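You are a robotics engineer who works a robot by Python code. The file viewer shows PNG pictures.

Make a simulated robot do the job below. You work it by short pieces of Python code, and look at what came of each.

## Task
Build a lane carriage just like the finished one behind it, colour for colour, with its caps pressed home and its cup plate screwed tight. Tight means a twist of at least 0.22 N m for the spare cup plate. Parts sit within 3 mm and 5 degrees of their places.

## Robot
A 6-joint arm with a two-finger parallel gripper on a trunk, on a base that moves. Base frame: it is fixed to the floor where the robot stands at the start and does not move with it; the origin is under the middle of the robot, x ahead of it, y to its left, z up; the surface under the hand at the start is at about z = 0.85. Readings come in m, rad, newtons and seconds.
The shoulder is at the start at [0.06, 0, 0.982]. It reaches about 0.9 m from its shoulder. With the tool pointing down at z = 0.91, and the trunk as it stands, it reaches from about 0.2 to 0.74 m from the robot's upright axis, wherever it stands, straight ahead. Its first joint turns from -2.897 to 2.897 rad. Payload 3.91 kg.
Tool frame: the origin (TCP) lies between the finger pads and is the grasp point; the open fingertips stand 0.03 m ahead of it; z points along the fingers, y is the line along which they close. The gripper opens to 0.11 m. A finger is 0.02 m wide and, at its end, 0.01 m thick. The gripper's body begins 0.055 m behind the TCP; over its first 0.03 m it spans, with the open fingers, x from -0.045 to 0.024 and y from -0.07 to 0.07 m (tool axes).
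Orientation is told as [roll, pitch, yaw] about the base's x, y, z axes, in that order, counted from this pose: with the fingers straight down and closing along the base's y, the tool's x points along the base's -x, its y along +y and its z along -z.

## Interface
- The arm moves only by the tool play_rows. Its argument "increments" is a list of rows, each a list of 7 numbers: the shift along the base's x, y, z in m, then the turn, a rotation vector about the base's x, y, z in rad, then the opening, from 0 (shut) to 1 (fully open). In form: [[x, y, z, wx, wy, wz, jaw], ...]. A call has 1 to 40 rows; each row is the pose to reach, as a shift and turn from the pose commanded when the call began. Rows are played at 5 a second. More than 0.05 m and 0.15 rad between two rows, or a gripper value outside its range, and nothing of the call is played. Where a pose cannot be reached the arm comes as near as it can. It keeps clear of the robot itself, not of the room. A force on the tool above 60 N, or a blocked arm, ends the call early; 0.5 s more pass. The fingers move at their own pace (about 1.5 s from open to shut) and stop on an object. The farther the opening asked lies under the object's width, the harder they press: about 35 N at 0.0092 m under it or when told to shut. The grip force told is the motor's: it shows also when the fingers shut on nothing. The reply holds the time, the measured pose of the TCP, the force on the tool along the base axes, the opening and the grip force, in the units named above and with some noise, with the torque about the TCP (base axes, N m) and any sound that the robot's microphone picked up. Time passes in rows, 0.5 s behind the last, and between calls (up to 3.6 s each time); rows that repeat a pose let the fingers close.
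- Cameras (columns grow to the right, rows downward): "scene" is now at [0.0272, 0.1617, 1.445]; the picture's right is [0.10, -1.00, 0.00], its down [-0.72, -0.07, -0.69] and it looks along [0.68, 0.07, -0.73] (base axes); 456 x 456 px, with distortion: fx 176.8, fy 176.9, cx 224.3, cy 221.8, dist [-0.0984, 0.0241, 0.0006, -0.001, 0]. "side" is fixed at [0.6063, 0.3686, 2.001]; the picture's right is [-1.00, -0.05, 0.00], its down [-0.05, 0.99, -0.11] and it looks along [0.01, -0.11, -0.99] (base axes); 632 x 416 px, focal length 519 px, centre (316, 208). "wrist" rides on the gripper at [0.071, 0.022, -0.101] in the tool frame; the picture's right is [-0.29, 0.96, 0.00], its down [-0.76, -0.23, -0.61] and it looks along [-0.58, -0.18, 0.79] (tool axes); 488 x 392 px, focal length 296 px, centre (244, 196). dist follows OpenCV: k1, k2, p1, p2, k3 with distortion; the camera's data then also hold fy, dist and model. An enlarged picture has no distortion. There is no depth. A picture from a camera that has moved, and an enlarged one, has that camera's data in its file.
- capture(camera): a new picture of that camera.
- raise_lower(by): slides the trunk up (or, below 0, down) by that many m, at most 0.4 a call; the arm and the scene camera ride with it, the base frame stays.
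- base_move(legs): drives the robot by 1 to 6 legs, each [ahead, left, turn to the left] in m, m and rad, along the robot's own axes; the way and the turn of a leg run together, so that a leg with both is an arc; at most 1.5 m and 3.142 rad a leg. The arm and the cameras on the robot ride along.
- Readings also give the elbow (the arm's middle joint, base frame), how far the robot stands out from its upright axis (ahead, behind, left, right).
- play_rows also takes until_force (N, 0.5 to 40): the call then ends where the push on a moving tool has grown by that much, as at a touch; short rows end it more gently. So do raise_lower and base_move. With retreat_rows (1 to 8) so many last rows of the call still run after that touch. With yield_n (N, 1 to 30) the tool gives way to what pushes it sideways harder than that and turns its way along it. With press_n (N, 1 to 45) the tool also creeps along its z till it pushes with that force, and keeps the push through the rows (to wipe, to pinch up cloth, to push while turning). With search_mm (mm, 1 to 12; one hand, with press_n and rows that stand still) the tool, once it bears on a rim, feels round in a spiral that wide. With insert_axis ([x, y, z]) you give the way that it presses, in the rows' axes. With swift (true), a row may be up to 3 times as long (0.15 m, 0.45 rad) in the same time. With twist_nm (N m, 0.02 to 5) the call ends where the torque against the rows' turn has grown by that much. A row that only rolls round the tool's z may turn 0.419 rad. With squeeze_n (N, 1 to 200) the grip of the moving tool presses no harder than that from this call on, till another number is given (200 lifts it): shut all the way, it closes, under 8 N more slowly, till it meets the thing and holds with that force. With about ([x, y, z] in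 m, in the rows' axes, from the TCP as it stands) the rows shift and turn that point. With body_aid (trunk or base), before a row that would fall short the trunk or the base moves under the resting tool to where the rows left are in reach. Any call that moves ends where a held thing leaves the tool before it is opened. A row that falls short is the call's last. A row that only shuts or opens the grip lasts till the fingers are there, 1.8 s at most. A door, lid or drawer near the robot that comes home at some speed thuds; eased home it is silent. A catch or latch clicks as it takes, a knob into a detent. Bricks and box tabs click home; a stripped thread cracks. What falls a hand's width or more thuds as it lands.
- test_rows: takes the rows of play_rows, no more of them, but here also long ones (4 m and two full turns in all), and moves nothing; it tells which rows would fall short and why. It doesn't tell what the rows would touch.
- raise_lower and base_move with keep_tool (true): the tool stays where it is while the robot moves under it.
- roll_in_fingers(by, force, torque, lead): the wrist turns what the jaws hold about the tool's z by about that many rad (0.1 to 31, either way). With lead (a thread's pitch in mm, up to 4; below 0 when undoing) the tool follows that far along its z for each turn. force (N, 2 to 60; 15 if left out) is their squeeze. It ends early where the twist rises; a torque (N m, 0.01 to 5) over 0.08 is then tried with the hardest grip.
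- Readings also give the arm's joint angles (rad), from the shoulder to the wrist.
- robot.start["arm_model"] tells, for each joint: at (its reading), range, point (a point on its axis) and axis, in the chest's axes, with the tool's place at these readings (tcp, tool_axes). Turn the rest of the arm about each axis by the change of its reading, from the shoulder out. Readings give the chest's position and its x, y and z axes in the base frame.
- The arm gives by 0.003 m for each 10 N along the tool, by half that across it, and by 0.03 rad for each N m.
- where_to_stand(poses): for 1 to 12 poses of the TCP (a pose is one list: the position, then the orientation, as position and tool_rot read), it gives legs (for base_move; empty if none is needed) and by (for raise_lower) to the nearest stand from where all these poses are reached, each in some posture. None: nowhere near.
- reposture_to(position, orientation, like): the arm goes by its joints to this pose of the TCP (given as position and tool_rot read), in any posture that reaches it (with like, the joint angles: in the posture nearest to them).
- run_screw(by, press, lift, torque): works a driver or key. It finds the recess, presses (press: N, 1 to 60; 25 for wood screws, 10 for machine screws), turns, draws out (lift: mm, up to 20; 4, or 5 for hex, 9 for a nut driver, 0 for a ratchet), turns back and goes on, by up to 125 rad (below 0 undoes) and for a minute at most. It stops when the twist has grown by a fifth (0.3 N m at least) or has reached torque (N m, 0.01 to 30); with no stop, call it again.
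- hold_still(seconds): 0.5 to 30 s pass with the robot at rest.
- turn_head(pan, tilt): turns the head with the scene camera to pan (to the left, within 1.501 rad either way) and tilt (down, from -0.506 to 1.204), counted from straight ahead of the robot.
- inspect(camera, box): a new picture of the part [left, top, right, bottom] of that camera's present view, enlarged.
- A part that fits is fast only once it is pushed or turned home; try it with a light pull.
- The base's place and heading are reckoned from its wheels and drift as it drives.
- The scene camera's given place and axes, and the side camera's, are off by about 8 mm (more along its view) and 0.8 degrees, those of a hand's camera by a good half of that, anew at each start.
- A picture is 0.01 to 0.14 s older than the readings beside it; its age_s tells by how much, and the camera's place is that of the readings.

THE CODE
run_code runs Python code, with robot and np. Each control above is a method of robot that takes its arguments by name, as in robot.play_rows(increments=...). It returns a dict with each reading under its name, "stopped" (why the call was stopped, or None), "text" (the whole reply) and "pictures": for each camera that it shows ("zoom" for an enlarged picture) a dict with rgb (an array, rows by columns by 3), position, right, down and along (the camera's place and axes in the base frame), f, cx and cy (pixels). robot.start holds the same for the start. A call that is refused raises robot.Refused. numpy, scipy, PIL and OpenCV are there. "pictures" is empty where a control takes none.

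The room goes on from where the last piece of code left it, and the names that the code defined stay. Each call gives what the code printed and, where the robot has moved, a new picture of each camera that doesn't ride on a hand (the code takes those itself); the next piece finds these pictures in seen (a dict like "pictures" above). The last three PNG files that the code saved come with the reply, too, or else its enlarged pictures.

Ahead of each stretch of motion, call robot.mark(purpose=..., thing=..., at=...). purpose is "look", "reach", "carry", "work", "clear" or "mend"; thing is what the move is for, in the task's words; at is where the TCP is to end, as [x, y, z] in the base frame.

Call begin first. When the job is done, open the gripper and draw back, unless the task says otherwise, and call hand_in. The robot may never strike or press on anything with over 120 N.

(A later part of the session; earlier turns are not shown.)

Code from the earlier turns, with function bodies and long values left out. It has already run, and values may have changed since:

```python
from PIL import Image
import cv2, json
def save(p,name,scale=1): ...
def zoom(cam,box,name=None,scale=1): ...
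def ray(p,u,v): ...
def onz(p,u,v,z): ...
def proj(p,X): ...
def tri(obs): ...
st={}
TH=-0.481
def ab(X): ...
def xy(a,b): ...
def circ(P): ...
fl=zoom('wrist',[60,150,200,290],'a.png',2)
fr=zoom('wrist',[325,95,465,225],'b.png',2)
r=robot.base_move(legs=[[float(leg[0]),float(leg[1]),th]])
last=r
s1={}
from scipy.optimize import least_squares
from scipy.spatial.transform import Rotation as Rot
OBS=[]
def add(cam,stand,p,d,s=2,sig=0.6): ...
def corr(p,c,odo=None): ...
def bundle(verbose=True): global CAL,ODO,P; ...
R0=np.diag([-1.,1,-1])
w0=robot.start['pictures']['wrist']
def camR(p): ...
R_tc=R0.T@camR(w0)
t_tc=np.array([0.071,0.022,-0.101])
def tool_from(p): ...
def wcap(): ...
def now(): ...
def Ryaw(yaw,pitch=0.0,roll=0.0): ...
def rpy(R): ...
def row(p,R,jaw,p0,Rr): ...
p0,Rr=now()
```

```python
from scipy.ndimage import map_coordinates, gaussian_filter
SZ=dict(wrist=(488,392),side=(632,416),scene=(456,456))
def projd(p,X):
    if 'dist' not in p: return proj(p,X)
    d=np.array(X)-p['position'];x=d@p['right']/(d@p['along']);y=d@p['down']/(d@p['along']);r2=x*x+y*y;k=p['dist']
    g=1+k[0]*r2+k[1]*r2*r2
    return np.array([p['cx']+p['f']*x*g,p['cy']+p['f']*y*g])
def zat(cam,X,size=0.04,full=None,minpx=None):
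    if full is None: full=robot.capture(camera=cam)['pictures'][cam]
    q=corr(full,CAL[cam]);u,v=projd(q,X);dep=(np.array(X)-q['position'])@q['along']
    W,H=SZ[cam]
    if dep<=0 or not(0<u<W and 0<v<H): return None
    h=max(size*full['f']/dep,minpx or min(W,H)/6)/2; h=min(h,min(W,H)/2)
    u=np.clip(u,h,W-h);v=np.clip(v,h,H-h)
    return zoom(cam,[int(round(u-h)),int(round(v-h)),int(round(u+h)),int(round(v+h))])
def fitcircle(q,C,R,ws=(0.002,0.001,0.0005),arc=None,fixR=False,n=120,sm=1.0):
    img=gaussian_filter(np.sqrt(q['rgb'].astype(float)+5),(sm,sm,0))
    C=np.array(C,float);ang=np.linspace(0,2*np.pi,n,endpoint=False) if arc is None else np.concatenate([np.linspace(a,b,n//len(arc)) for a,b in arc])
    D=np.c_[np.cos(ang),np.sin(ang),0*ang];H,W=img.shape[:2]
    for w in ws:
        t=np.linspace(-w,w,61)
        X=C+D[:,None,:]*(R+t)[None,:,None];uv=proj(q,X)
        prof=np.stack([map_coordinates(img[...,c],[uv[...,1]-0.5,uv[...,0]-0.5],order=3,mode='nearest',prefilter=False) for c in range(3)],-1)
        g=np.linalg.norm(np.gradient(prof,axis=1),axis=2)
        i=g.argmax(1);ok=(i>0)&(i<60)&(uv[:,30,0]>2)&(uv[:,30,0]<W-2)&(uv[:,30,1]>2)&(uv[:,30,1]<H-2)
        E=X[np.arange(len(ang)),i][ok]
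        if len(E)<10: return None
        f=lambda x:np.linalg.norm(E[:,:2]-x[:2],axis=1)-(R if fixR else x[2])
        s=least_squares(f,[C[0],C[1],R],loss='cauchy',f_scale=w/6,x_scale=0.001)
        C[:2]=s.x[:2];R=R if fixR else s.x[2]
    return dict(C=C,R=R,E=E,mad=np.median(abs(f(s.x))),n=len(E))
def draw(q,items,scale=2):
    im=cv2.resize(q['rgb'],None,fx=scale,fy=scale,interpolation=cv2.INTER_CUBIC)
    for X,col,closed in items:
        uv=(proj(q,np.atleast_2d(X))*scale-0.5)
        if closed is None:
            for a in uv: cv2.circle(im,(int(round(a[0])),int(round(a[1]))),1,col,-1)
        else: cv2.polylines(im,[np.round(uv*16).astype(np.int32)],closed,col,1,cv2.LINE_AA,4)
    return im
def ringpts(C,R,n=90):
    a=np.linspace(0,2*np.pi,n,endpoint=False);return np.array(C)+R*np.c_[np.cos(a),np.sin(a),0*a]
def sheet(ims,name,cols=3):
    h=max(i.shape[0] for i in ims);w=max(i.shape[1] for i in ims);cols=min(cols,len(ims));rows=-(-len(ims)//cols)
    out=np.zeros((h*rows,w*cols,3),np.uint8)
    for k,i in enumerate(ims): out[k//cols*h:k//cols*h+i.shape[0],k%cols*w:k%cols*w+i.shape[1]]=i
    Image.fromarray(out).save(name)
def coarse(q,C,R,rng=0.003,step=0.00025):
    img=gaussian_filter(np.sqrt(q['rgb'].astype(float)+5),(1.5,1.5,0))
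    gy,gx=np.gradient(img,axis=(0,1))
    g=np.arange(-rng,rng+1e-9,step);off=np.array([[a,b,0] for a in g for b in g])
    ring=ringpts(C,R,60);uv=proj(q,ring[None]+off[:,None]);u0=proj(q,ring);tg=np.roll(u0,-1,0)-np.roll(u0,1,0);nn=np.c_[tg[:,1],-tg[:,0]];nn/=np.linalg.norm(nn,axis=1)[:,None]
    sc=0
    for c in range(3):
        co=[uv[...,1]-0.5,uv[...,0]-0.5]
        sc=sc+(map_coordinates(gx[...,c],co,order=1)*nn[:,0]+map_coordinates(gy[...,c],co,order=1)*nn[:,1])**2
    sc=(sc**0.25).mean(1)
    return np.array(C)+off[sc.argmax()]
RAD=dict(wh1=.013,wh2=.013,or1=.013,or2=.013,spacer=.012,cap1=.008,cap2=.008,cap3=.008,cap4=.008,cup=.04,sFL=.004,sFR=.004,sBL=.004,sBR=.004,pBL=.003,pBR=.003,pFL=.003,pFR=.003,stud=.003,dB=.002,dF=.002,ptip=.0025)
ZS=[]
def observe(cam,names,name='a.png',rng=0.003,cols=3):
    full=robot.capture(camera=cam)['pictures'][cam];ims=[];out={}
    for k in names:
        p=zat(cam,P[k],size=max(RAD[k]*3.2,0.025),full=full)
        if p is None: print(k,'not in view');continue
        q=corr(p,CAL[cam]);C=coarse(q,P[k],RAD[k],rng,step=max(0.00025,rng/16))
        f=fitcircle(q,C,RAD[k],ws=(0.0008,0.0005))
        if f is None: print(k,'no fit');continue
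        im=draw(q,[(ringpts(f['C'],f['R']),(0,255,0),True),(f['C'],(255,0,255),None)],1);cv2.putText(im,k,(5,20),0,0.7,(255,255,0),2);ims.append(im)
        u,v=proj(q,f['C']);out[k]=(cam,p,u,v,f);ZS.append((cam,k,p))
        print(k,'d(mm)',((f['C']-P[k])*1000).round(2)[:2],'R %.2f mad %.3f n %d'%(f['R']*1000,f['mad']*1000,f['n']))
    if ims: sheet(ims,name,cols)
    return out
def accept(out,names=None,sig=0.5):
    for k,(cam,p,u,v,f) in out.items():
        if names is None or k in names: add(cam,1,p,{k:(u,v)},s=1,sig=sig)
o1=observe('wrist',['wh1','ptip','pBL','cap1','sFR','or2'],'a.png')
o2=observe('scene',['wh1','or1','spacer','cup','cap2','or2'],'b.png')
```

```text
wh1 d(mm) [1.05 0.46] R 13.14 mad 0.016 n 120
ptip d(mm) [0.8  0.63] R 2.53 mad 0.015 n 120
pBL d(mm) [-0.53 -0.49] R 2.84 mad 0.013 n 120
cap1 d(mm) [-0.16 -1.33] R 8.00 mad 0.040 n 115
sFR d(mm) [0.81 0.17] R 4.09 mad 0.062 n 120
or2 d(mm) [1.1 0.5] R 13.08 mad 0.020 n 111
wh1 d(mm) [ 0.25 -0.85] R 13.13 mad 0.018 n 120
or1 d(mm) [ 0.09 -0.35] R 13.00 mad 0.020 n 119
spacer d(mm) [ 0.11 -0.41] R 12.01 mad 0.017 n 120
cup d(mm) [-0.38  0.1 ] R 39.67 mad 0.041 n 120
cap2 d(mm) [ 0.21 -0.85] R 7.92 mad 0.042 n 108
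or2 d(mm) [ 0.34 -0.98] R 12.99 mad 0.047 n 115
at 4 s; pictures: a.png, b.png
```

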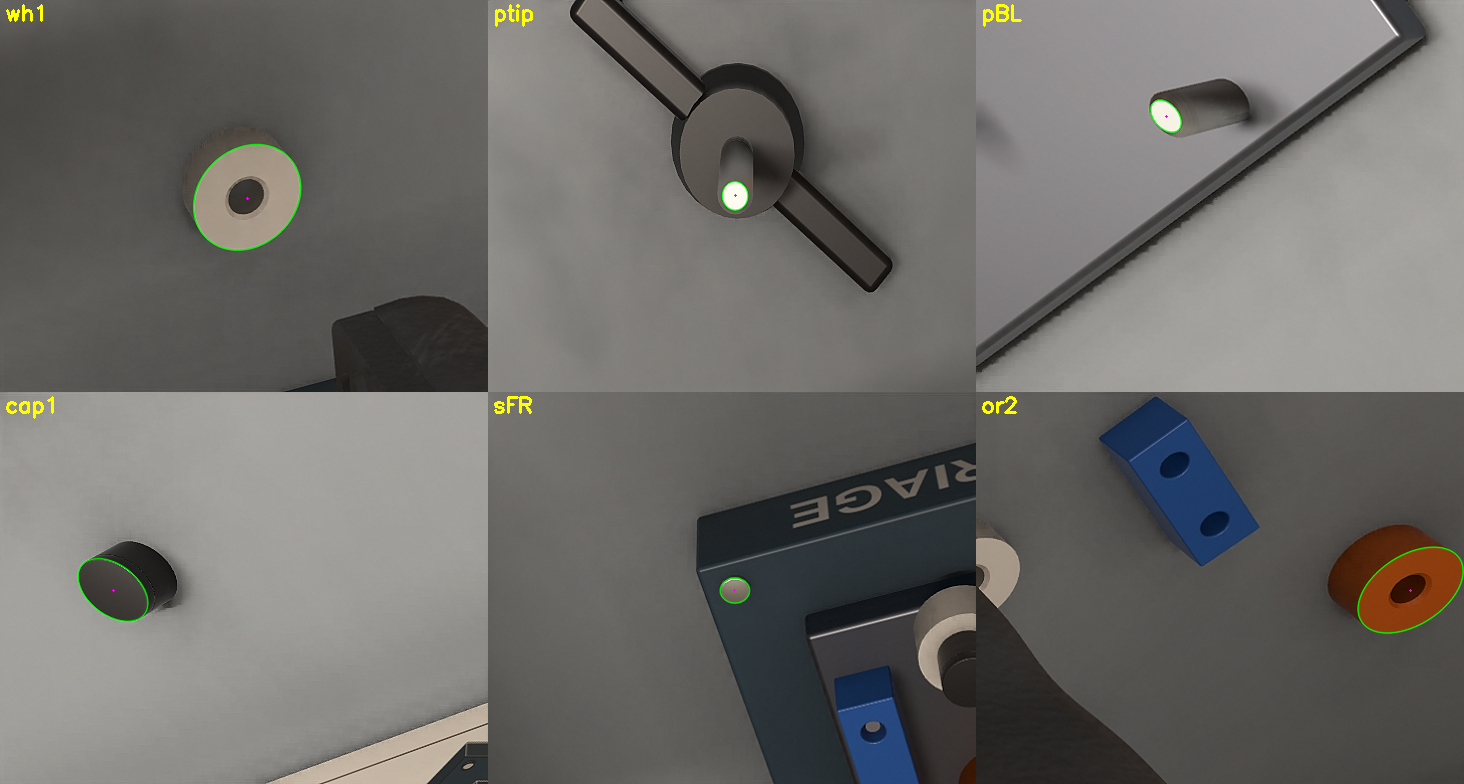

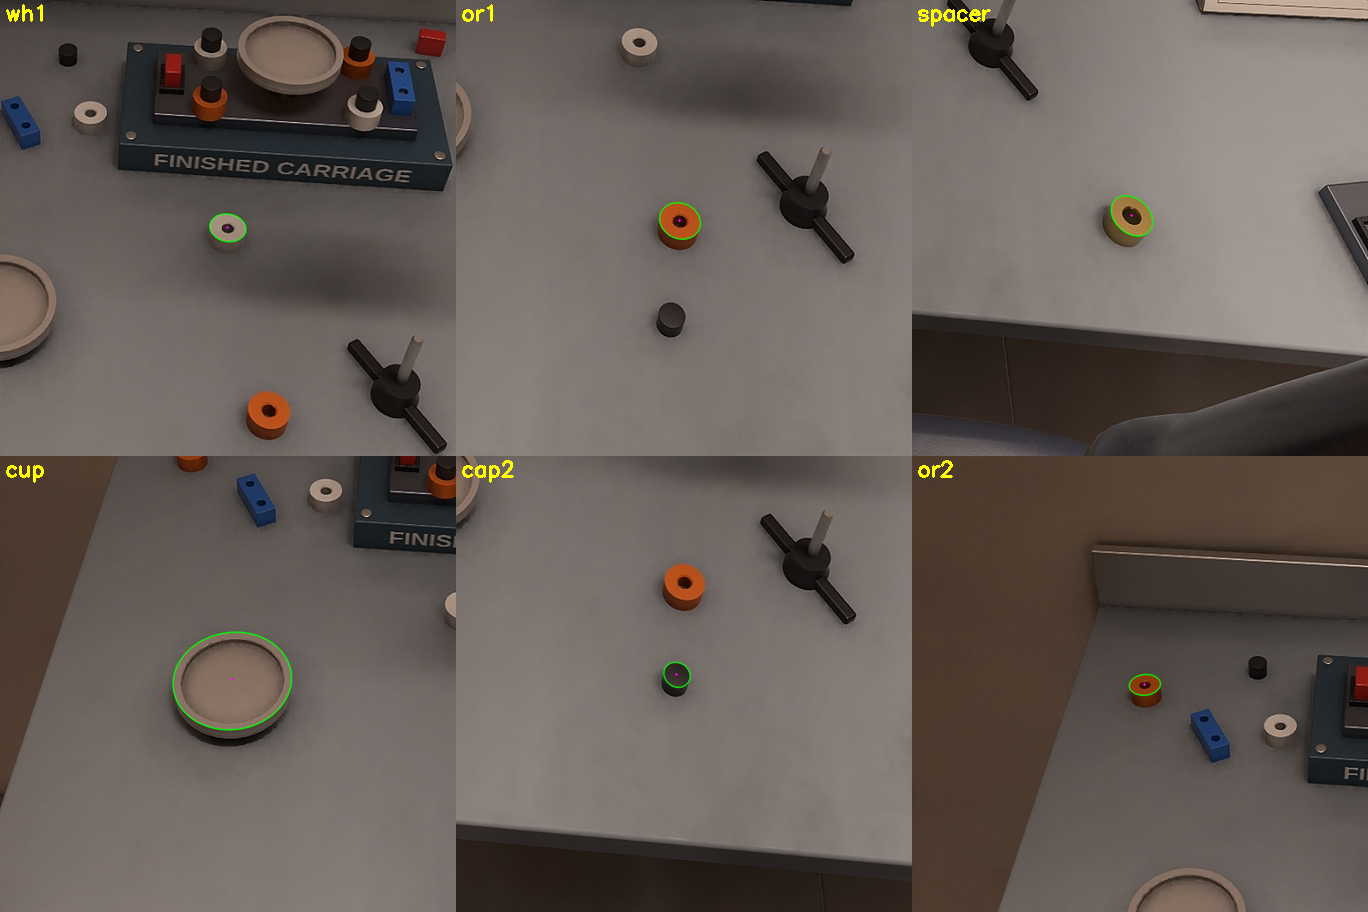

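```python
for i,o in enumerate(OBS): OBS[i]=o[:6]+(1.0,)
accept(o1);accept(o2,sig=0.3)
for box in ([0,0,488,392],[244,0,488,196],[290,60,370,124]):
    q=corr(zoom('wrist',box),CAL['wrist']);f=fitcircle(q,o1['wh1'][4]['C'],.013,ws=(0.002,0.001));print(q['f'],(f['C']-P['wh1'])*1000,f['R'])
o3=observe('side',['wh1','wh2','or2','spacer','cup','cap1','cap3','cap4','pBL','pBR','pFL','pFR','stud','dB','dF'],'a.png',cols=4)
accept(o3)
robot.mark(purpose='reach',thing='carriage parts at the back of the table',at=[float(v) for v in p0])
r=robot.raise_lower(by=0.13,keep_tool=True);print(r['text'])
p1,R1=now();print(p1,rpy(R1))
o1b=observe('wrist',['wh1','ptip','pBL','cap1','sFR','or2'],'b.png')
o2b=observe('scene',['wh1','or1','spacer','cup','cap2','or2'],'c.png',rng=0.005)
```

```text
296.3 [1.03785661 0.48082197 0.        ] 0.0130559038073922
592.6 [1.06986185 0.47927348 0.        ] 0.013155315217681509
1807.3 [1.03927936 0.52526386 0.        ] 0.01313112132795832
wh1 d(mm) [-0.16  2.34] R 12.81 mad 0.219 n 49
wh2 d(mm) [ 2.13 -0.55] R 13.28 mad 0.145 n 75
or2 d(mm) [-0.91  3.07] R 12.60 mad 0.153 n 63
spacer d(mm) [3.35 3.27] R 12.15 mad 0.182 n 56
cup d(mm) [2.92 3.02] R 40.07 mad 0.166 n 59
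cap1 d(mm) [-3.06 -3.45] R 7.99 mad 0.157 n 67
cap3 d(mm) [2.81 3.05] R 7.78 mad 0.172 n 59
cap4 d(mm) [3.13 2.82] R 7.84 mad 0.167 n 66
pBL d(mm) [ 1.98 -1.9 ] R 2.93 mad 0.111 n 101
pBR d(mm) [ 0.13 -2.24] R 2.94 mad 0.071 n 84
pFL d(mm) [-1.55 -3.11] R 3.27 mad 0.103 n 93
pFR d(mm) [-0.63  1.96] R 3.09 mad 0.108 n 87
stud d(mm) [ 0.05 -0.98] R 2.69 mad 0.153 n 102
dB d(mm) [3.33 2.84] R 1.76 mad 0.131 n 93
dF d(mm) [2.93 3.01] R 1.89 mad 0.125 n 76
time_s: 6.2
position: [0.6617, 0.3521, 1.1939]
tool_rot: [-0.002, 0.002, -0.465]
wrist_force: [0.0, -0.6, 0.3]
moment: [0.01, 0.0, 0.02]
width: 0.1102
gripper_force: 0.0
joint angles: [0.03, 0.147, 0.0, 1.566, 0.0, 1.429, -0.03]
elbow: [0.3744, 0.5072, 1.4769]
trunk travel left (down, up): [-0.552, 0.038]
robot x, y, heading: [0.3003, 0.5427, -0.46]
stands out: [0.457, 0.296, 0.296, 0.296]
chest position: [0.2994, 0.5451, 1.1109]
chest axes: [[0.8937, -0.4487, -0.0003], [0.4487, 0.8937, -0.0004], [0.0005, 0.0002, 1.0]]
head pan, tilt: [0.096, 0.813]
[0.66253778 0.35396811 1.19502766] [-3.80358581e-05  2.44330264e-03 -4.65695707e-01]
wh1 d(mm) [1.31 0.26] R 13.14 mad 0.016 n 120
ptip d(mm) [0.94 0.43] R 2.55 mad 0.015 n 120
pBL d(mm) [-1.06 -1.24] R 2.86 mad 0.016 n 120
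cap1 d(mm) [-0.74 -2.61] R 8.04 mad 0.047 n 115
sFR d(mm) [ 1.15 -0.32] R 4.09 mad 0.055 n 120
or2 d(mm) [1.09 0.15] R 13.06 mad 0.031 n 111
wh1 d(mm) [ 0.25 -0.11] R 13.09 mad 0.045 n 120
or1 d(mm) [0.06 0.2 ] R 12.99 mad 0.032 n 120
spacer d(mm) [0.29 0.28] R 12.02 mad 0.031 n 120
cup d(mm) [-0.3   0.49] R 39.60 mad 0.036 n 120
cap2 d(mm) [ 0.13 -0.39] R 7.87 mad 0.075 n 105
or2 d(mm) [ 0.   -0.43] R 12.92 mad 0.050 n 116
at 6 s; pictures: scene, side, b.png, c.png
```

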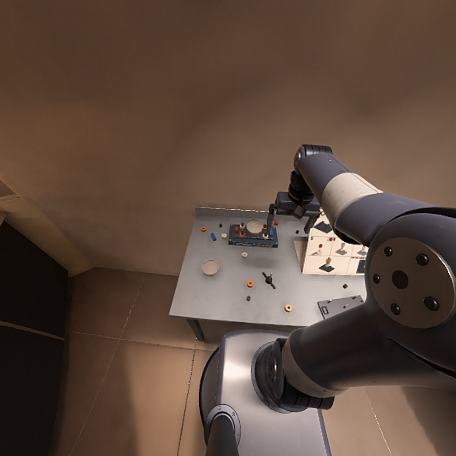

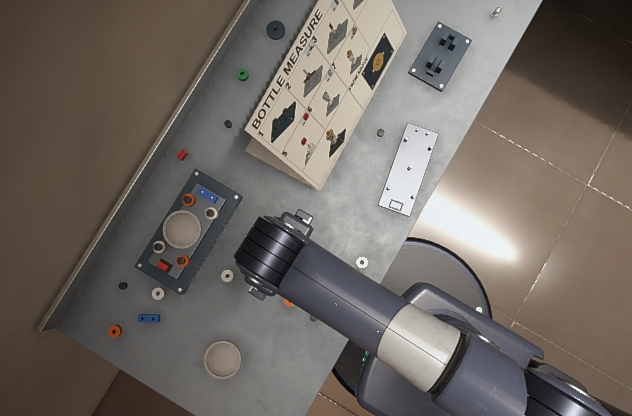

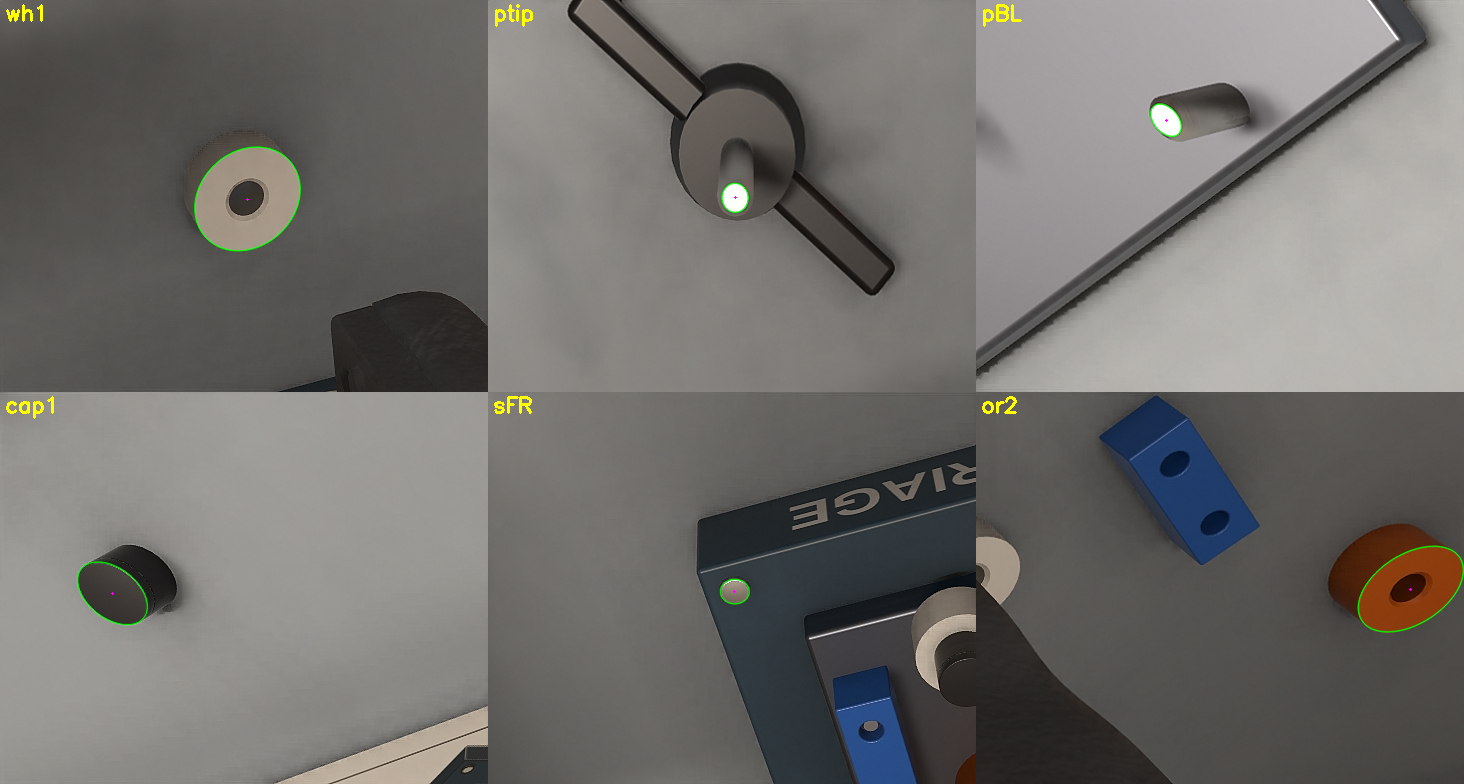

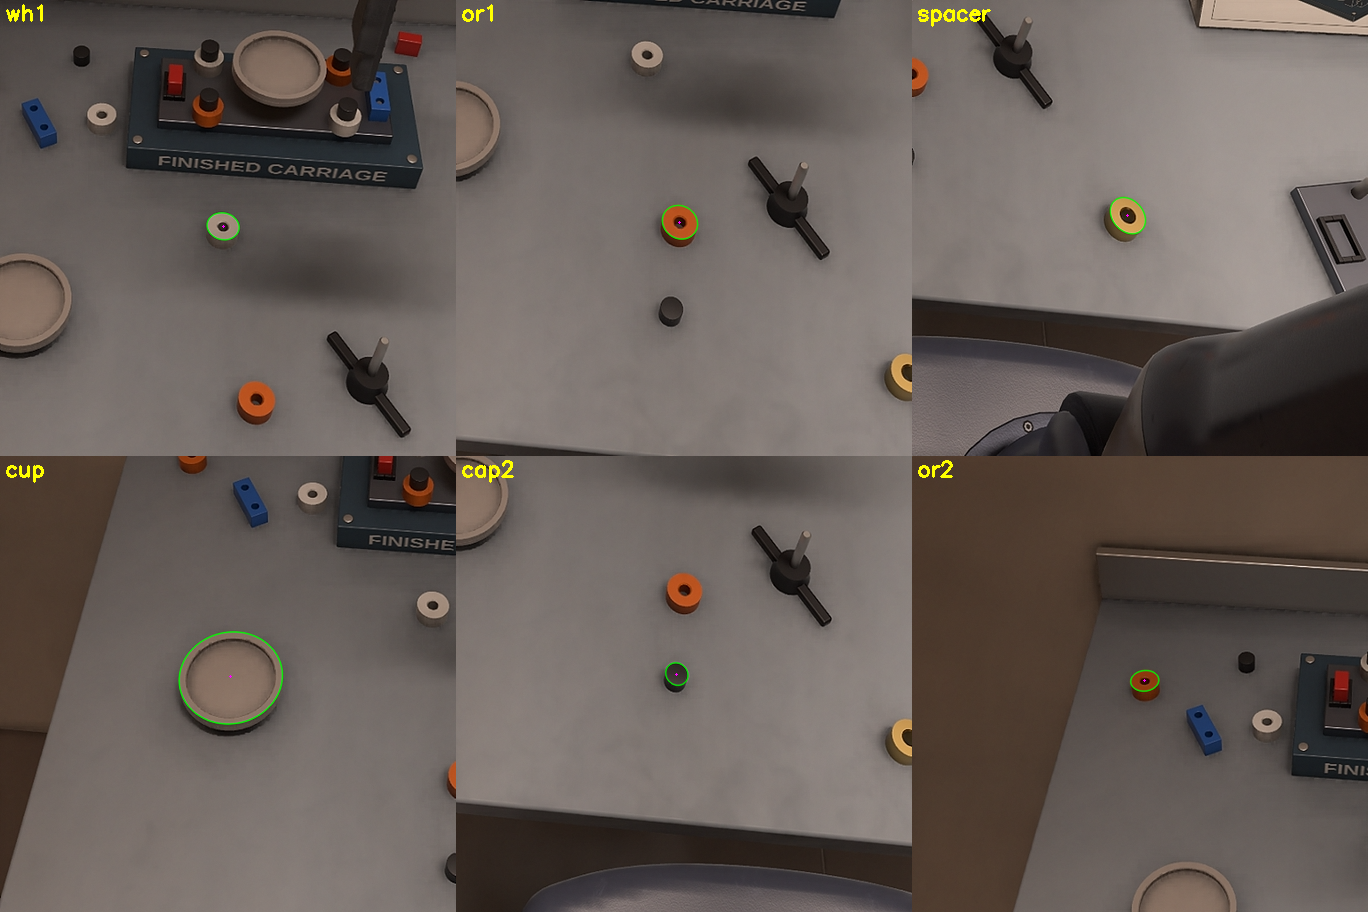

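```python
OBS=[o for o in OBS if not(o[0]=='side' and o[1]==1)]
accept(o1b);accept(o2b,sig=0.3)
print(seen['side']['position'],seen['side']['right'])
def cq(cam,p): return corr(p,CAL[cam],ODO if cam=='side' else None)
def zat(cam,X,size=0.04,full=None,minpx=None):
    if full is None: full=robot.capture(camera=cam)['pictures'][cam]
    q=cq(cam,full);u,v=projd(q,X);dep=(np.array(X)-q['position'])@q['along']
    W,H=SZ[cam]
    if dep<=0 or not(0<u<W and 0<v<H): return None
    h=max(size*full['f']/dep,minpx or min(W,H)/6)/2; h=min(h,min(W,H)/2)
    u=np.clip(u,h,W-h);v=np.clip(v,h,H-h)
    return zoom(cam,[int(round(u-h)),int(round(v-h)),int(round(u+h)),int(round(v+h))])
def observe(cam,names,name='a.png',rng=0.003,cols=3):
    full=robot.capture(camera=cam)['pictures'][cam];ims=[];out={}
    for k in names:
        p=zat(cam,P[k],size=max(RAD[k]*3.2,0.025),full=full)
        if p is None: print(k,'not in view');continue
        q=cq(cam,p);C=coarse(q,P[k],RAD[k],rng,step=max(0.00025,rng/20))
        f=fitcircle(q,C,RAD[k],ws=(0.0008,0.0005))
        if f is None: print(k,'no fit');continue
        im=draw(q,[(ringpts(f['C'],f['R']),(0,255,0),True),(f['C'],(255,0,255),None)],1);cv2.putText(im,k,(5,20),0,0.7,(255,255,0),2);ims.append(im)
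        u,v=proj(q,f['C']);out[k]=(cam,p,u,v,f);ZS.append((cam,k,p))
        print(k,'d(mm)',((f['C']-P[k])*1000).round(2)[:2],'R %.2f mad %.3f n %d'%(f['R']*1000,f['mad']*1000,f['n']))
    if ims: sheet(ims,name,cols)
    return out
def accept(out,names=None,sig=0.5):
    for k,(cam,p,u,v,f) in out.items():
        if names is None or k in names: add(cam,0 if cam=='side' else 1,p,{k:(u,v)},s=1,sig=sig)
GROUPS=[['or1','or2','wh1','wh2'],['cap1','cap2','cap3','cap4'],['sFL','sFR','sBL','sBR'],['pFL','pFR','pBL','pBR'],['dB','dF'],['bh1','bh2']]
EXTRA=[]
def bundle(verbose=True,show=None):
    global CAL,P,ODO,VN
    names=sorted({o[3] for o in OBS});cams=['side','scene','wrist']
    keys=[]
    for o in OBS:
        k=(o[0],o[1],tuple(o[2]['position']))
        if k not in keys: keys.append(k)
    vi=np.array([keys.index((o[0],o[1],tuple(o[2]['position']))) for o in OBS]);pi=np.array([names.index(o[3]) for o in OBS])
    Vp=np.array([k[2] for k in keys]);VR=np.array([camR(OBS[list(vi).index(i)][2]) for i in range(len(keys))]);Vc=np.array([cams.index(k[0]) for k in keys]);V0=np.array([k[1]==0 for k in keys])
    F=np.array([o[2]['f'] for o in OBS]);UV=np.array([[(o[4]-o[2]['cx'])/o[2]['f'],(o[5]-o[2]['cy'])/o[2]['f']] for o in OBS]);SG=np.array([o[6] for o in OBS])/F
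    nv=len(keys);vs=np.array([[1e-6]*6,[3e-4]*3+[4e-4]*3,[6e-4]*3+[1.5e-3]*3])[Vc]
    def res(x):
        cal=x[:18].reshape(3,6);odo=x[18:21];vn=x[21:21+6*nv].reshape(nv,6);PP=x[21+6*nv:].reshape(-1,3)
        c=cal[Vc]+vn
        pos=Vp+np.einsum('nij,nj->ni',VR,c[:,:3]);R=VR@Rot.from_rotvec(c[:,3:]).as_matrix()
        Q=Rot.from_rotvec([0,0,odo[2]]).as_matrix()
        pos=np.where(V0[:,None],pos@Q.T+np.r_[odo[:2],0],pos);R=np.where(V0[:,None,None],Q@R,R)
        d=np.einsum('nij,ni->nj',R[vi],PP[pi]-pos[vi])
        e=(d[:,:2]/d[:,2:]-UV)/np.hypot(SG,0.00008/d[:,2])[:,None]
        out=[e.ravel(),(cal/np.array([[.008]*3+[.012]*3,[.008]*3+[.012]*3,[.004]*3+[.007]*3])).ravel(),odo/0.02,(vn/vs).ravel()]
        for g in GROUPS:
            zs=np.array([PP[names.index(n)][2] for n in g]);out.append((zs-zs.mean())/0.0001)
        for fn in EXTRA: out.append(np.atleast_1d(fn(cal,dict(zip(names,PP)))))
        return np.concatenate(out)
    X0=[P[n] if n in P else onz(*[(o[2],o[4],o[5],0.87) for o in OBS if o[3]==n][0]) for n in names]
    s=least_squares(res,np.r_[CAL['side'],CAL['scene'],CAL['wrist'],ODO,np.zeros(6*nv),np.ravel(X0)],loss='soft_l1',f_scale=2,x_scale='jac')
    CAL=dict(zip(cams,s.x[:18].reshape(3,6)));ODO=s.x[18:21];VN=dict(zip(keys,s.x[21:21+6*nv].reshape(nv,6)));P.update(zip(names,s.x[21+6*nv:].reshape(-1,3)))
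    sd=np.sqrt(np.diag(np.linalg.inv(s.jac.T@s.jac)))
    if verbose:
        print('rms',np.sqrt(np.mean(s.fun**2)).round(2),'worst',[(OBS[i][0],OBS[i][3],abs(s.fun[2*i:2*i+2]).max().round(1)) for i in np.argsort(-abs(s.fun[:2*len(OBS)]).reshape(-1,2).max(1))[:3]])
        for i,k in enumerate(cams): print(k,(CAL[k]*1000).round(1),(sd[6*i:6*i+6]*1000).round(1))
        for k,v in list(VN.items())[-6:]:
            if k[0]=='wrist': print('  view',(v*1000).round(1))
        for i,k in enumerate(names):
            if show is None or k in show: print(k,P[k].round(4),(sd[21+6*nv+3*i:24+6*nv+3*i]*1000).round(1),ab(P[k]))
    return s
o3=observe('side',['wh1','wh2','or2','spacer','cup','cap1','cap3','cap4','pBL','pBR','pFL','pFR','stud','dB','dF'],'a.png',cols=4)
```

```text
[0.6063 0.3686 2.001 ] [-0.9986 -0.0527  0.    ]
wh1 d(mm) [ 0.04 -0.05] R 13.14 mad 0.017 n 120
wh2 d(mm) [-0.04  0.02] R 13.15 mad 0.017 n 120
or2 d(mm) [-0.01 -0.05] R 13.11 mad 0.017 n 120
spacer d(mm) [-0.01  0.21] R 12.18 mad 0.031 n 120
cup d(mm) [-0.08  0.37] R 39.67 mad 0.032 n 120
cap1 d(mm) [ 0.02 -0.12] R 7.90 mad 0.057 n 116
cap3 d(mm) [-0.13  0.24] R 7.97 mad 0.040 n 110
cap4 d(mm) [ 0.16 -0.18] R 7.95 mad 0.063 n 112
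pBL d(mm) [-0.12  0.27] R 2.85 mad 0.018 n 120
pBR d(mm) [-0.31  0.15] R 2.87 mad 0.043 n 120
pFL d(mm) [-0.54  0.37] R 2.88 mad 0.017 n 120
pFR d(mm) [-0.2   0.33] R 2.83 mad 0.018 n 120
stud d(mm) [-0.26  0.35] R 3.00 mad 0.019 n 120
dB d(mm) [-0.3   0.22] R 1.99 mad 0.027 n 120
dF d(mm) [-0.3   0.22] R 2.05 mad 0.019 n 120
at 6 s; pictures: none, as the robot has not moved
```

```python
accept(o3)
s=bundle()
def toolcam(p):
    # wrist picture expressed in the tool frame
    q=dict(p);q.update(position=t_tc,right=R_tc[:,0],down=R_tc[:,1],along=R_tc[:,2]);return corr(q,CAL['wrist'])
def onplane(q,u,v,axis,val):
    o,d=ray(q,u,v);return o+d*(val-o[axis])/d[axis]
for p,u,v,y in [(fl,558,115,-.055),(fl,647,258,-.055),(fr,191,119,.055)]:
    print(onplane(toolcam(p),u/2,v/2,1,y).round(4),onplane(toolcam(p),u/2,v/2,2,0.03).round(4))
```

```text
rms 0.34 worst [('wrist', 'or2', np.float64(1.4)), ('wrist', 'cap1', np.float64(1.4)), ('side', 'pFL', np.float64(0.9))]
side [-10.1   0.1   2.8  -2.2  -2.9  -7.7] [5.3 4.7 4.5 3.3 3.3 5.5]
scene [ 2.3 -1.1  6.  17.5 10.6  3.4] [3.9 3.8 3.9 1.7 4.  4.1]
wrist [-0.7 -1.9 -3.6 -6.1  7.4  1.9] [3.4 3.5 3.8 3.8 3.6 4.4]
  view [ 0.3 -0.1 -0.3  0.5  0.9  0.5]
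  view [ 0.2  0.2 -0.2 -0.5 -1.2 -0.6]
  view [-0.5 -0.2  0.4 -0.2  0.5  0.2]
bback [0.793  0.1183 0.8433] [4.2 4.3 5.3] [0.648 0.472 0.843]
bbl [0.6178 0.1989 0.8456] [4.  4.  4.8] [0.456 0.462 0.846]
bh1 [0.9816 0.5037 0.8585] [4.1 4.2 4.8] [0.637 0.901 0.858]
bh2 [0.9574 0.5024 0.8585] [4.  4.1 4.8] [0.616 0.888 0.858]
btop [0.7558 0.1361 1.1067] [4.1 4.  4.1] [0.607 0.47  1.107]
cap1 [0.4893 0.0575 0.8545] [4.4 4.4 4.7] [0.407 0.277 0.855]
cap2 [0.6127 0.4775 0.8545] [3.7 3.7 4.7] [0.322 0.707 0.855]
cap3 [1.0343 0.4379 0.8545] [4.2 4.3 4.7] [0.714 0.867 0.855]
cap4 [0.835  0.0606 0.8545] [4.4 4.5 4.7] [0.712 0.44  0.855]
cup [0.8003 0.5776 0.8653] [3.8 3.8 4.6] [0.442 0.882 0.865]
dB [0.4099 0.049  0.8669] [4.5 4.5 4.6] [0.341 0.233 0.867]
dF [0.3868 0.0559 0.8669] [4.5 4.5 4.6] [0.317 0.228 0.867]
or1 [0.6658 0.4436 0.8562] [3.7 3.7 4.7] [0.385 0.701 0.856]
or2 [1.0404 0.5358 0.8562] [4.2 4.3 4.7] [0.674 0.956 0.856]
pBL [0.4667 0.1849 0.8778] [4.1 4.1 4.6] [0.328 0.38  0.878]
pBR [0.4341 0.0733 0.8778] [4.4 4.4 4.6] [0.351 0.266 0.878]
pFL [0.412  0.2009 0.8778] [4.1 4.1 4.6] [0.272 0.369 0.878]
pFR [0.3794 0.0893 0.8778] [4.4 4.4 4.6] [0.295 0.255 0.878]
ptip [0.6505 0.3586 0.9091] [3.7 3.7 4.6] [0.411 0.619 0.909]
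red [0.9318 0.1389 0.8609] [4.4 4.5 4.9] [0.762 0.554 0.861]
sBL [0.9951 0.39   0.8734] [4.1 4.3 4.6] [0.702 0.806 0.873]
sBR [0.8908 0.1823 0.8734] [4.2 4.3 4.6] [0.705 0.574 0.873]
sFL [0.9035 0.4359 0.8734] [3.9 4.  4.6] [0.599 0.804 0.873]
sFR [0.7992 0.228  0.8734] [4.  4.  4.6] [0.603 0.572 0.873]
spacer [0.515  0.3513 0.86  ] [3.8 3.8 4.6] [0.294 0.55  0.86 ]
stud [0.4231 0.1371 0.8817] [4.2 4.2 4.6] [0.312 0.317 0.882]
wh1 [0.8069 0.4005 0.8562] [3.8 3.8 4.7] [0.53  0.728 0.856]
wh2 [0.954  0.4489 0.8562] [4.  4.1 4.7] [0.638 0.839 0.856]
[ 0.006  -0.055   0.0337] [ 0.0079 -0.0529  0.03  ]
[-0.0128 -0.055   0.0341] [-0.0101 -0.0527  0.03  ]
[0.0041 0.055  0.038 ] [0.0081 0.0532 0.03  ]
at 6 s; pictures: none, as the robot has not moved
```

```python
JAW=1.0
LOG=[]
def J(w): return w/0.11
def plan(p0,Rr,wps,vmax=0.045,acc=0.016,wmax=0.135,blend=0.04,vend=None):
    # wps: list of (pos,R or None,jaw or None); returns the poses of a rounded, eased path
    K=[np.r_[p0,0,0,0,JAW]]
    for p,R,j in wps:
        K.append(np.r_[p,K[-1][3:6] if R is None else Rot.from_matrix(R@Rr.T).as_rotvec(),K[-1][6] if j is None else j])
    K=np.array(K);D=[K[0]]
    for i in range(1,len(K)-1):
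        l0=np.linalg.norm(K[i,:3]-K[i-1,:3]);l1=np.linalg.norm(K[i+1,:3]-K[i,:3])
        a=K[i]+(K[i-1]-K[i])*min(0.5,blend/max(l0,1e-6));b=K[i]+(K[i+1]-K[i])*min(0.5,blend/max(l1,1e-6))
        for t in np.linspace(0,1,12): D.append((1-t)**2*a+2*t*(1-t)*K[i]+t*t*b)
    D.append(K[-1]);D=np.array(D)
    ds=np.maximum(np.linalg.norm(np.diff(D[:,:3],axis=0),axis=1),np.linalg.norm(np.diff(D[:,3:6],axis=0),axis=1)*vmax/wmax)+1e-9
    s=np.r_[0,np.cumsum(ds)];L=s[-1]
    for n in range(1,200):
        k=np.arange(n);v=np.minimum(np.minimum(acc*(k+0.6),(vend or acc)*(n-k-0.4)),vmax)
        if v.sum()>=L: break
    ss=np.cumsum(v)*L/v.sum()
    return np.array([np.interp(ss,s,D[:,i]) for i in range(7)]).T
def brief(r):
    keep=[l for l in r['text'].split('\n') if l.split(':')[0] not in ('elbow','robot x, y, heading','stands out','chest position','chest axes','head pan, tilt')]
    print(' | '.join(keep))
def play(rows,**kw):
    global JAW,last
    rows=[[float(v) for v in a] for a in rows]
    r=robot.play_rows(increments=rows,**kw);JAW=rows[-1][6];last=r;LOG.append((rows,kw,{k:v for k,v in r.items() if k!='pictures'}));brief(r);return r
def meas():
    p,R=now();p2=np.array(last['position']);R2=Rot.from_euler('xyz',last['tool_rot']).as_matrix()@R0
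    return (p+p2)/2,Rot.from_matrix([R,R2]).mean().as_matrix()
CMD=[np.array([0.6620,0.3527,1.1947]),Ryaw(-0.4655)]
def go(wps,test=False,pk={},**kw):
    p0,Rr=CMD
    T=plan(p0,Rr,wps,**pk);rows=T.copy();rows[:,:3]-=p0
    assert len(rows)<=40,len(rows)
    t=robot.test_rows(increments=rows.tolist())['text']
    if test or 'every row is in reach' not in t:
        print(len(rows),'rows;',t)
        if not test: raise RuntimeError('not in reach')
        return T
    r=play(rows,**kw)
    if r['stopped']: CMD[:]=meas();print('STOPPED',r['stopped'])
    else: CMD[:]=[T[-1,:3].copy(),Rot.from_rotvec(T[-1,3:6]).as_matrix()@Rr]
    p,R=now();print('cmd',CMD[0].round(4),rpy(CMD[1]).round(4),'cam-cmd',((p-CMD[0])*1000).round(1),(Rot.from_matrix(R@CMD[1].T).as_rotvec()*1000).round(1),'read-cmd',((r['position']-CMD[0])*1000).round(1))
    return r
def mark(purpose,thing,at): robot.mark(purpose=purpose,thing=thing,at=[round(float(v),4) for v in at])
def at(k,z): return np.r_[(P[k] if isinstance(k,str) else np.array(k))[:2],z]
YB=-0.284
mark('reach','brass spacer',at('spacer',0.877))
r=go([(at('spacer',0.99),Ryaw(YB),J(0.05)),(at('spacer',0.92),None,None)])
o4=observe('wrist',['spacer','ptip','or1','cap2','wh1','sFR'],'a.png',rng=0.007)
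save(wcap(),'b.png',2)
```

```text
time_s: 8.6 | position: [0.5164, 0.3513, 0.9214] | tool_rot: [0.001, 0.001, -0.287] | wrist_force: [0.4, -0.3, -0.3] | moment: [-0.01, -0.01, 0.02] | width: 0.0501 | gripper_force: 0.1 | joint angles: [0.332, 0.469, 0.0, 2.295, 0.003, 0.38, -0.511] | joints allow a turn about the tool's z of: [3.491, -2.443] | trunk travel left (down, up): [-0.552, 0.038]
cmd [0.515  0.3513 0.92  ] [ 0.     0.    -0.284] cam-cmd [0.2 1.9 2.2] [ 3.3  0.8 -5.2] read-cmd [ 1.4 -0.   1.4]
spacer d(mm) [ 1.33 -6.23] R 11.88 mad 0.207 n 103
ptip d(mm) [-3.01  5.6 ] R 2.59 mad 0.166 n 100
or1 d(mm) [0.23 0.98] R 13.03 mad 0.031 n 100
cap2 d(mm) [0.72 1.7 ] R 7.96 mad 0.033 n 56
wh1 d(mm) [0.51 1.9 ] R 12.97 mad 0.194 n 85
sFR d(mm) [ 3.92 -1.6 ] R 3.98 mad 0.178 n 90
at 9 s; pictures: scene, side, a.png, b.png
```

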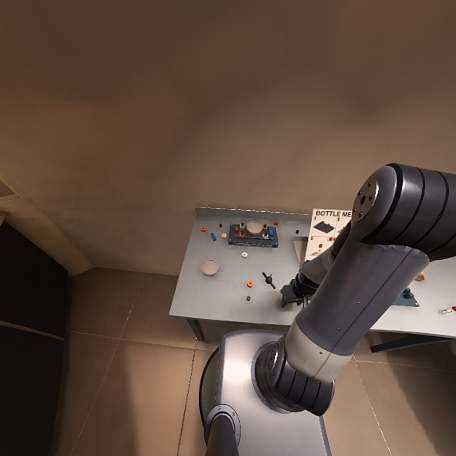

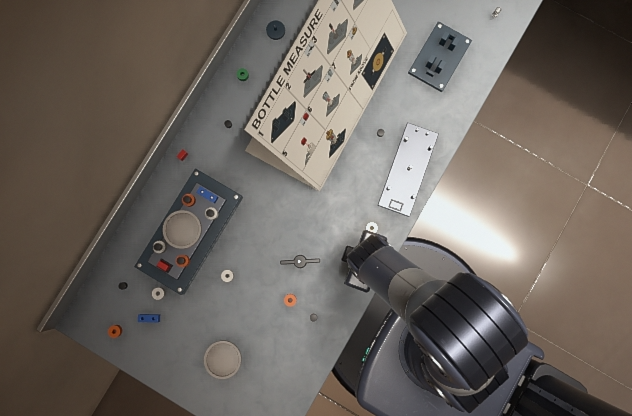

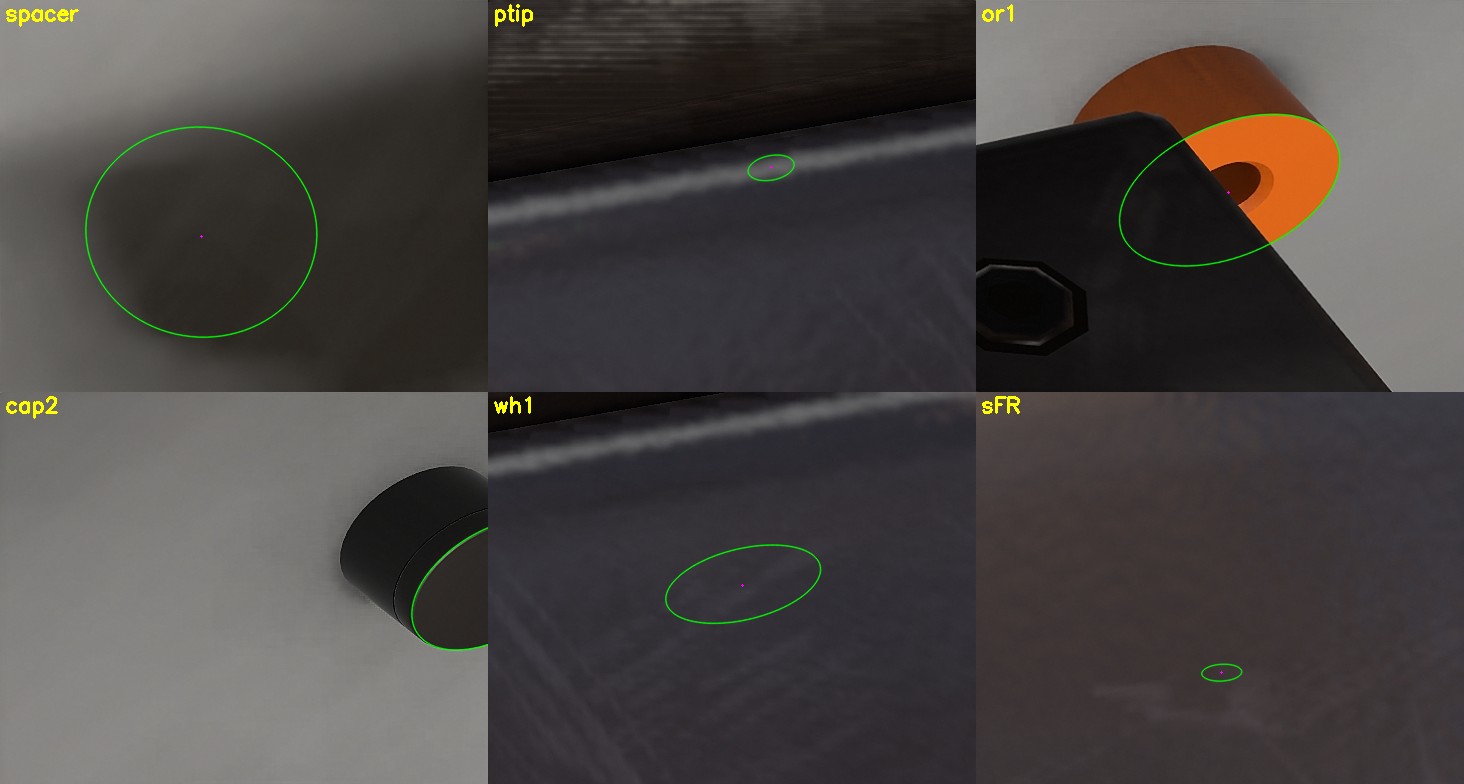

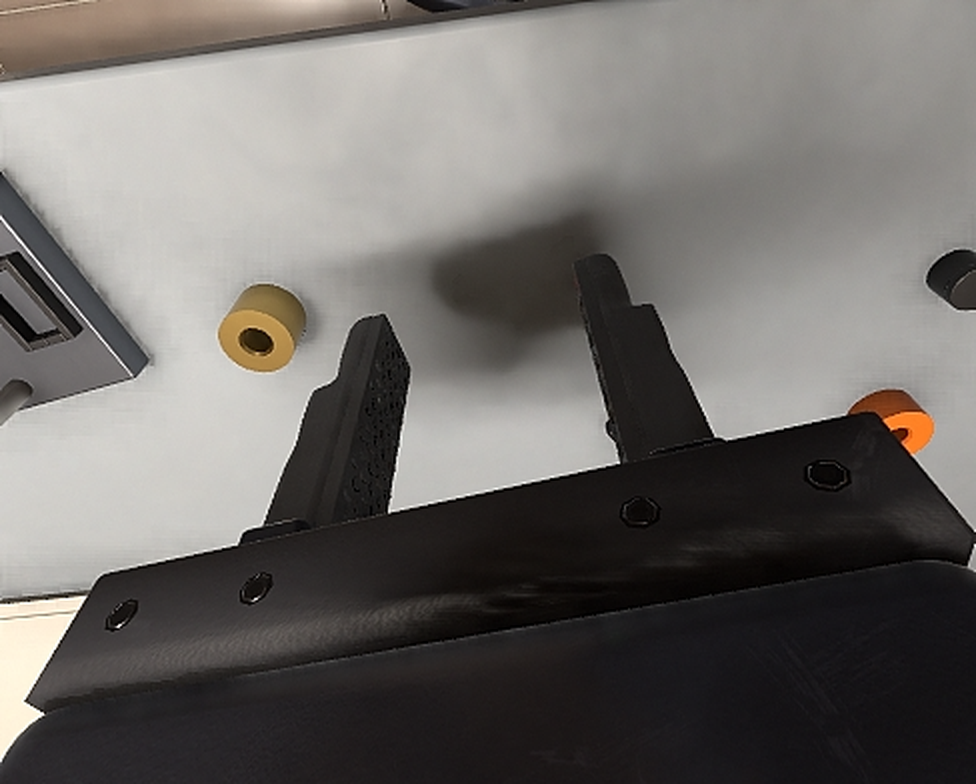

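```python
print(last['text'])
w=wcap();P['spacer2']=onz(cq('wrist',w),257/2,340/2,P['spacer'][2]);RAD['spacer2']=0.012;print(P['spacer2'])
o5=observe('wrist',['spacer2'],'a.png',rng=0.004)
o6=observe('side',['spacer2','wh1','wh2','or1','or2','cup','cap1','cap2','cap3','cap4','pBL','pFR'],'b.png',cols=4,rng=0.004)
fl2=zoom('wrist',[160,145,226,211]);fr2=zoom('wrist',[270,115,336,181])
sheet([cv2.resize(np.uint8(255*(a['rgb']/255)**0.6),None,fx=1.5,fy=1.5,interpolation=cv2.INTER_CUBIC) for a in (fl2,fr2)],'c.png')
```

```text
time_s: 8.6
position: [0.5164, 0.3513, 0.9214]
tool_rot: [0.001, 0.001, -0.287]
wrist_force: [0.4, -0.3, -0.3]
moment: [-0.01, -0.01, 0.02]
width: 0.0501
gripper_force: 0.1
joint angles: [0.332, 0.469, 0.0, 2.295, 0.003, 0.38, -0.511]
elbow: [0.4492, 0.4208, 1.4474]
joints allow a turn about the tool's z of: [3.491, -2.443]
trunk travel left (down, up): [-0.552, 0.038]
robot x, y, heading: [0.3003, 0.5427, -0.46]
stands out: [0.336, 0.296, 0.296, 0.296]
chest position: [0.2993, 0.5449, 1.1109]
chest axes: [[0.8937, -0.4487, -0.0003], [0.4487, 0.8937, -0.0003], [0.0004, 0.0001, 1.0]]
head pan, tilt: [0.096, 0.813]
[0.49723721 0.27553903 0.86004481]
spacer2 d(mm) [ 0.58 -0.93] R 12.06 mad 0.014 n 119
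spacer2 d(mm) [ 0.84 -0.54] R 12.17 mad 0.031 n 89
wh1 d(mm) [-0.03 -0.01] R 13.08 mad 0.016 n 120
wh2 d(mm) [-0. -0.] R 13.09 mad 0.017 n 120
or1 d(mm) [ 0.03 -0.  ] R 13.05 mad 0.018 n 120
or2 d(mm) [-0.01  0.06] R 13.05 mad 0.017 n 120
cup d(mm) [-0.02 -0.01] R 39.56 mad 0.033 n 120
cap1 d(mm) [-0.04 -0.07] R 7.88 mad 0.056 n 114
cap2 d(mm) [-0.15  0.62] R 7.86 mad 0.080 n 117
cap3 d(mm) [-0.01  0.04] R 7.93 mad 0.044 n 110
cap4 d(mm) [ 0.02 -0.04] R 7.90 mad 0.058 n 111
pBL d(mm) [0.07 0.07] R 2.84 mad 0.017 n 120
pFR d(mm) [-0.06  0.08] R 2.84 mad 0.031 n 120
at 9 s; pictures: a.png, c.png
```

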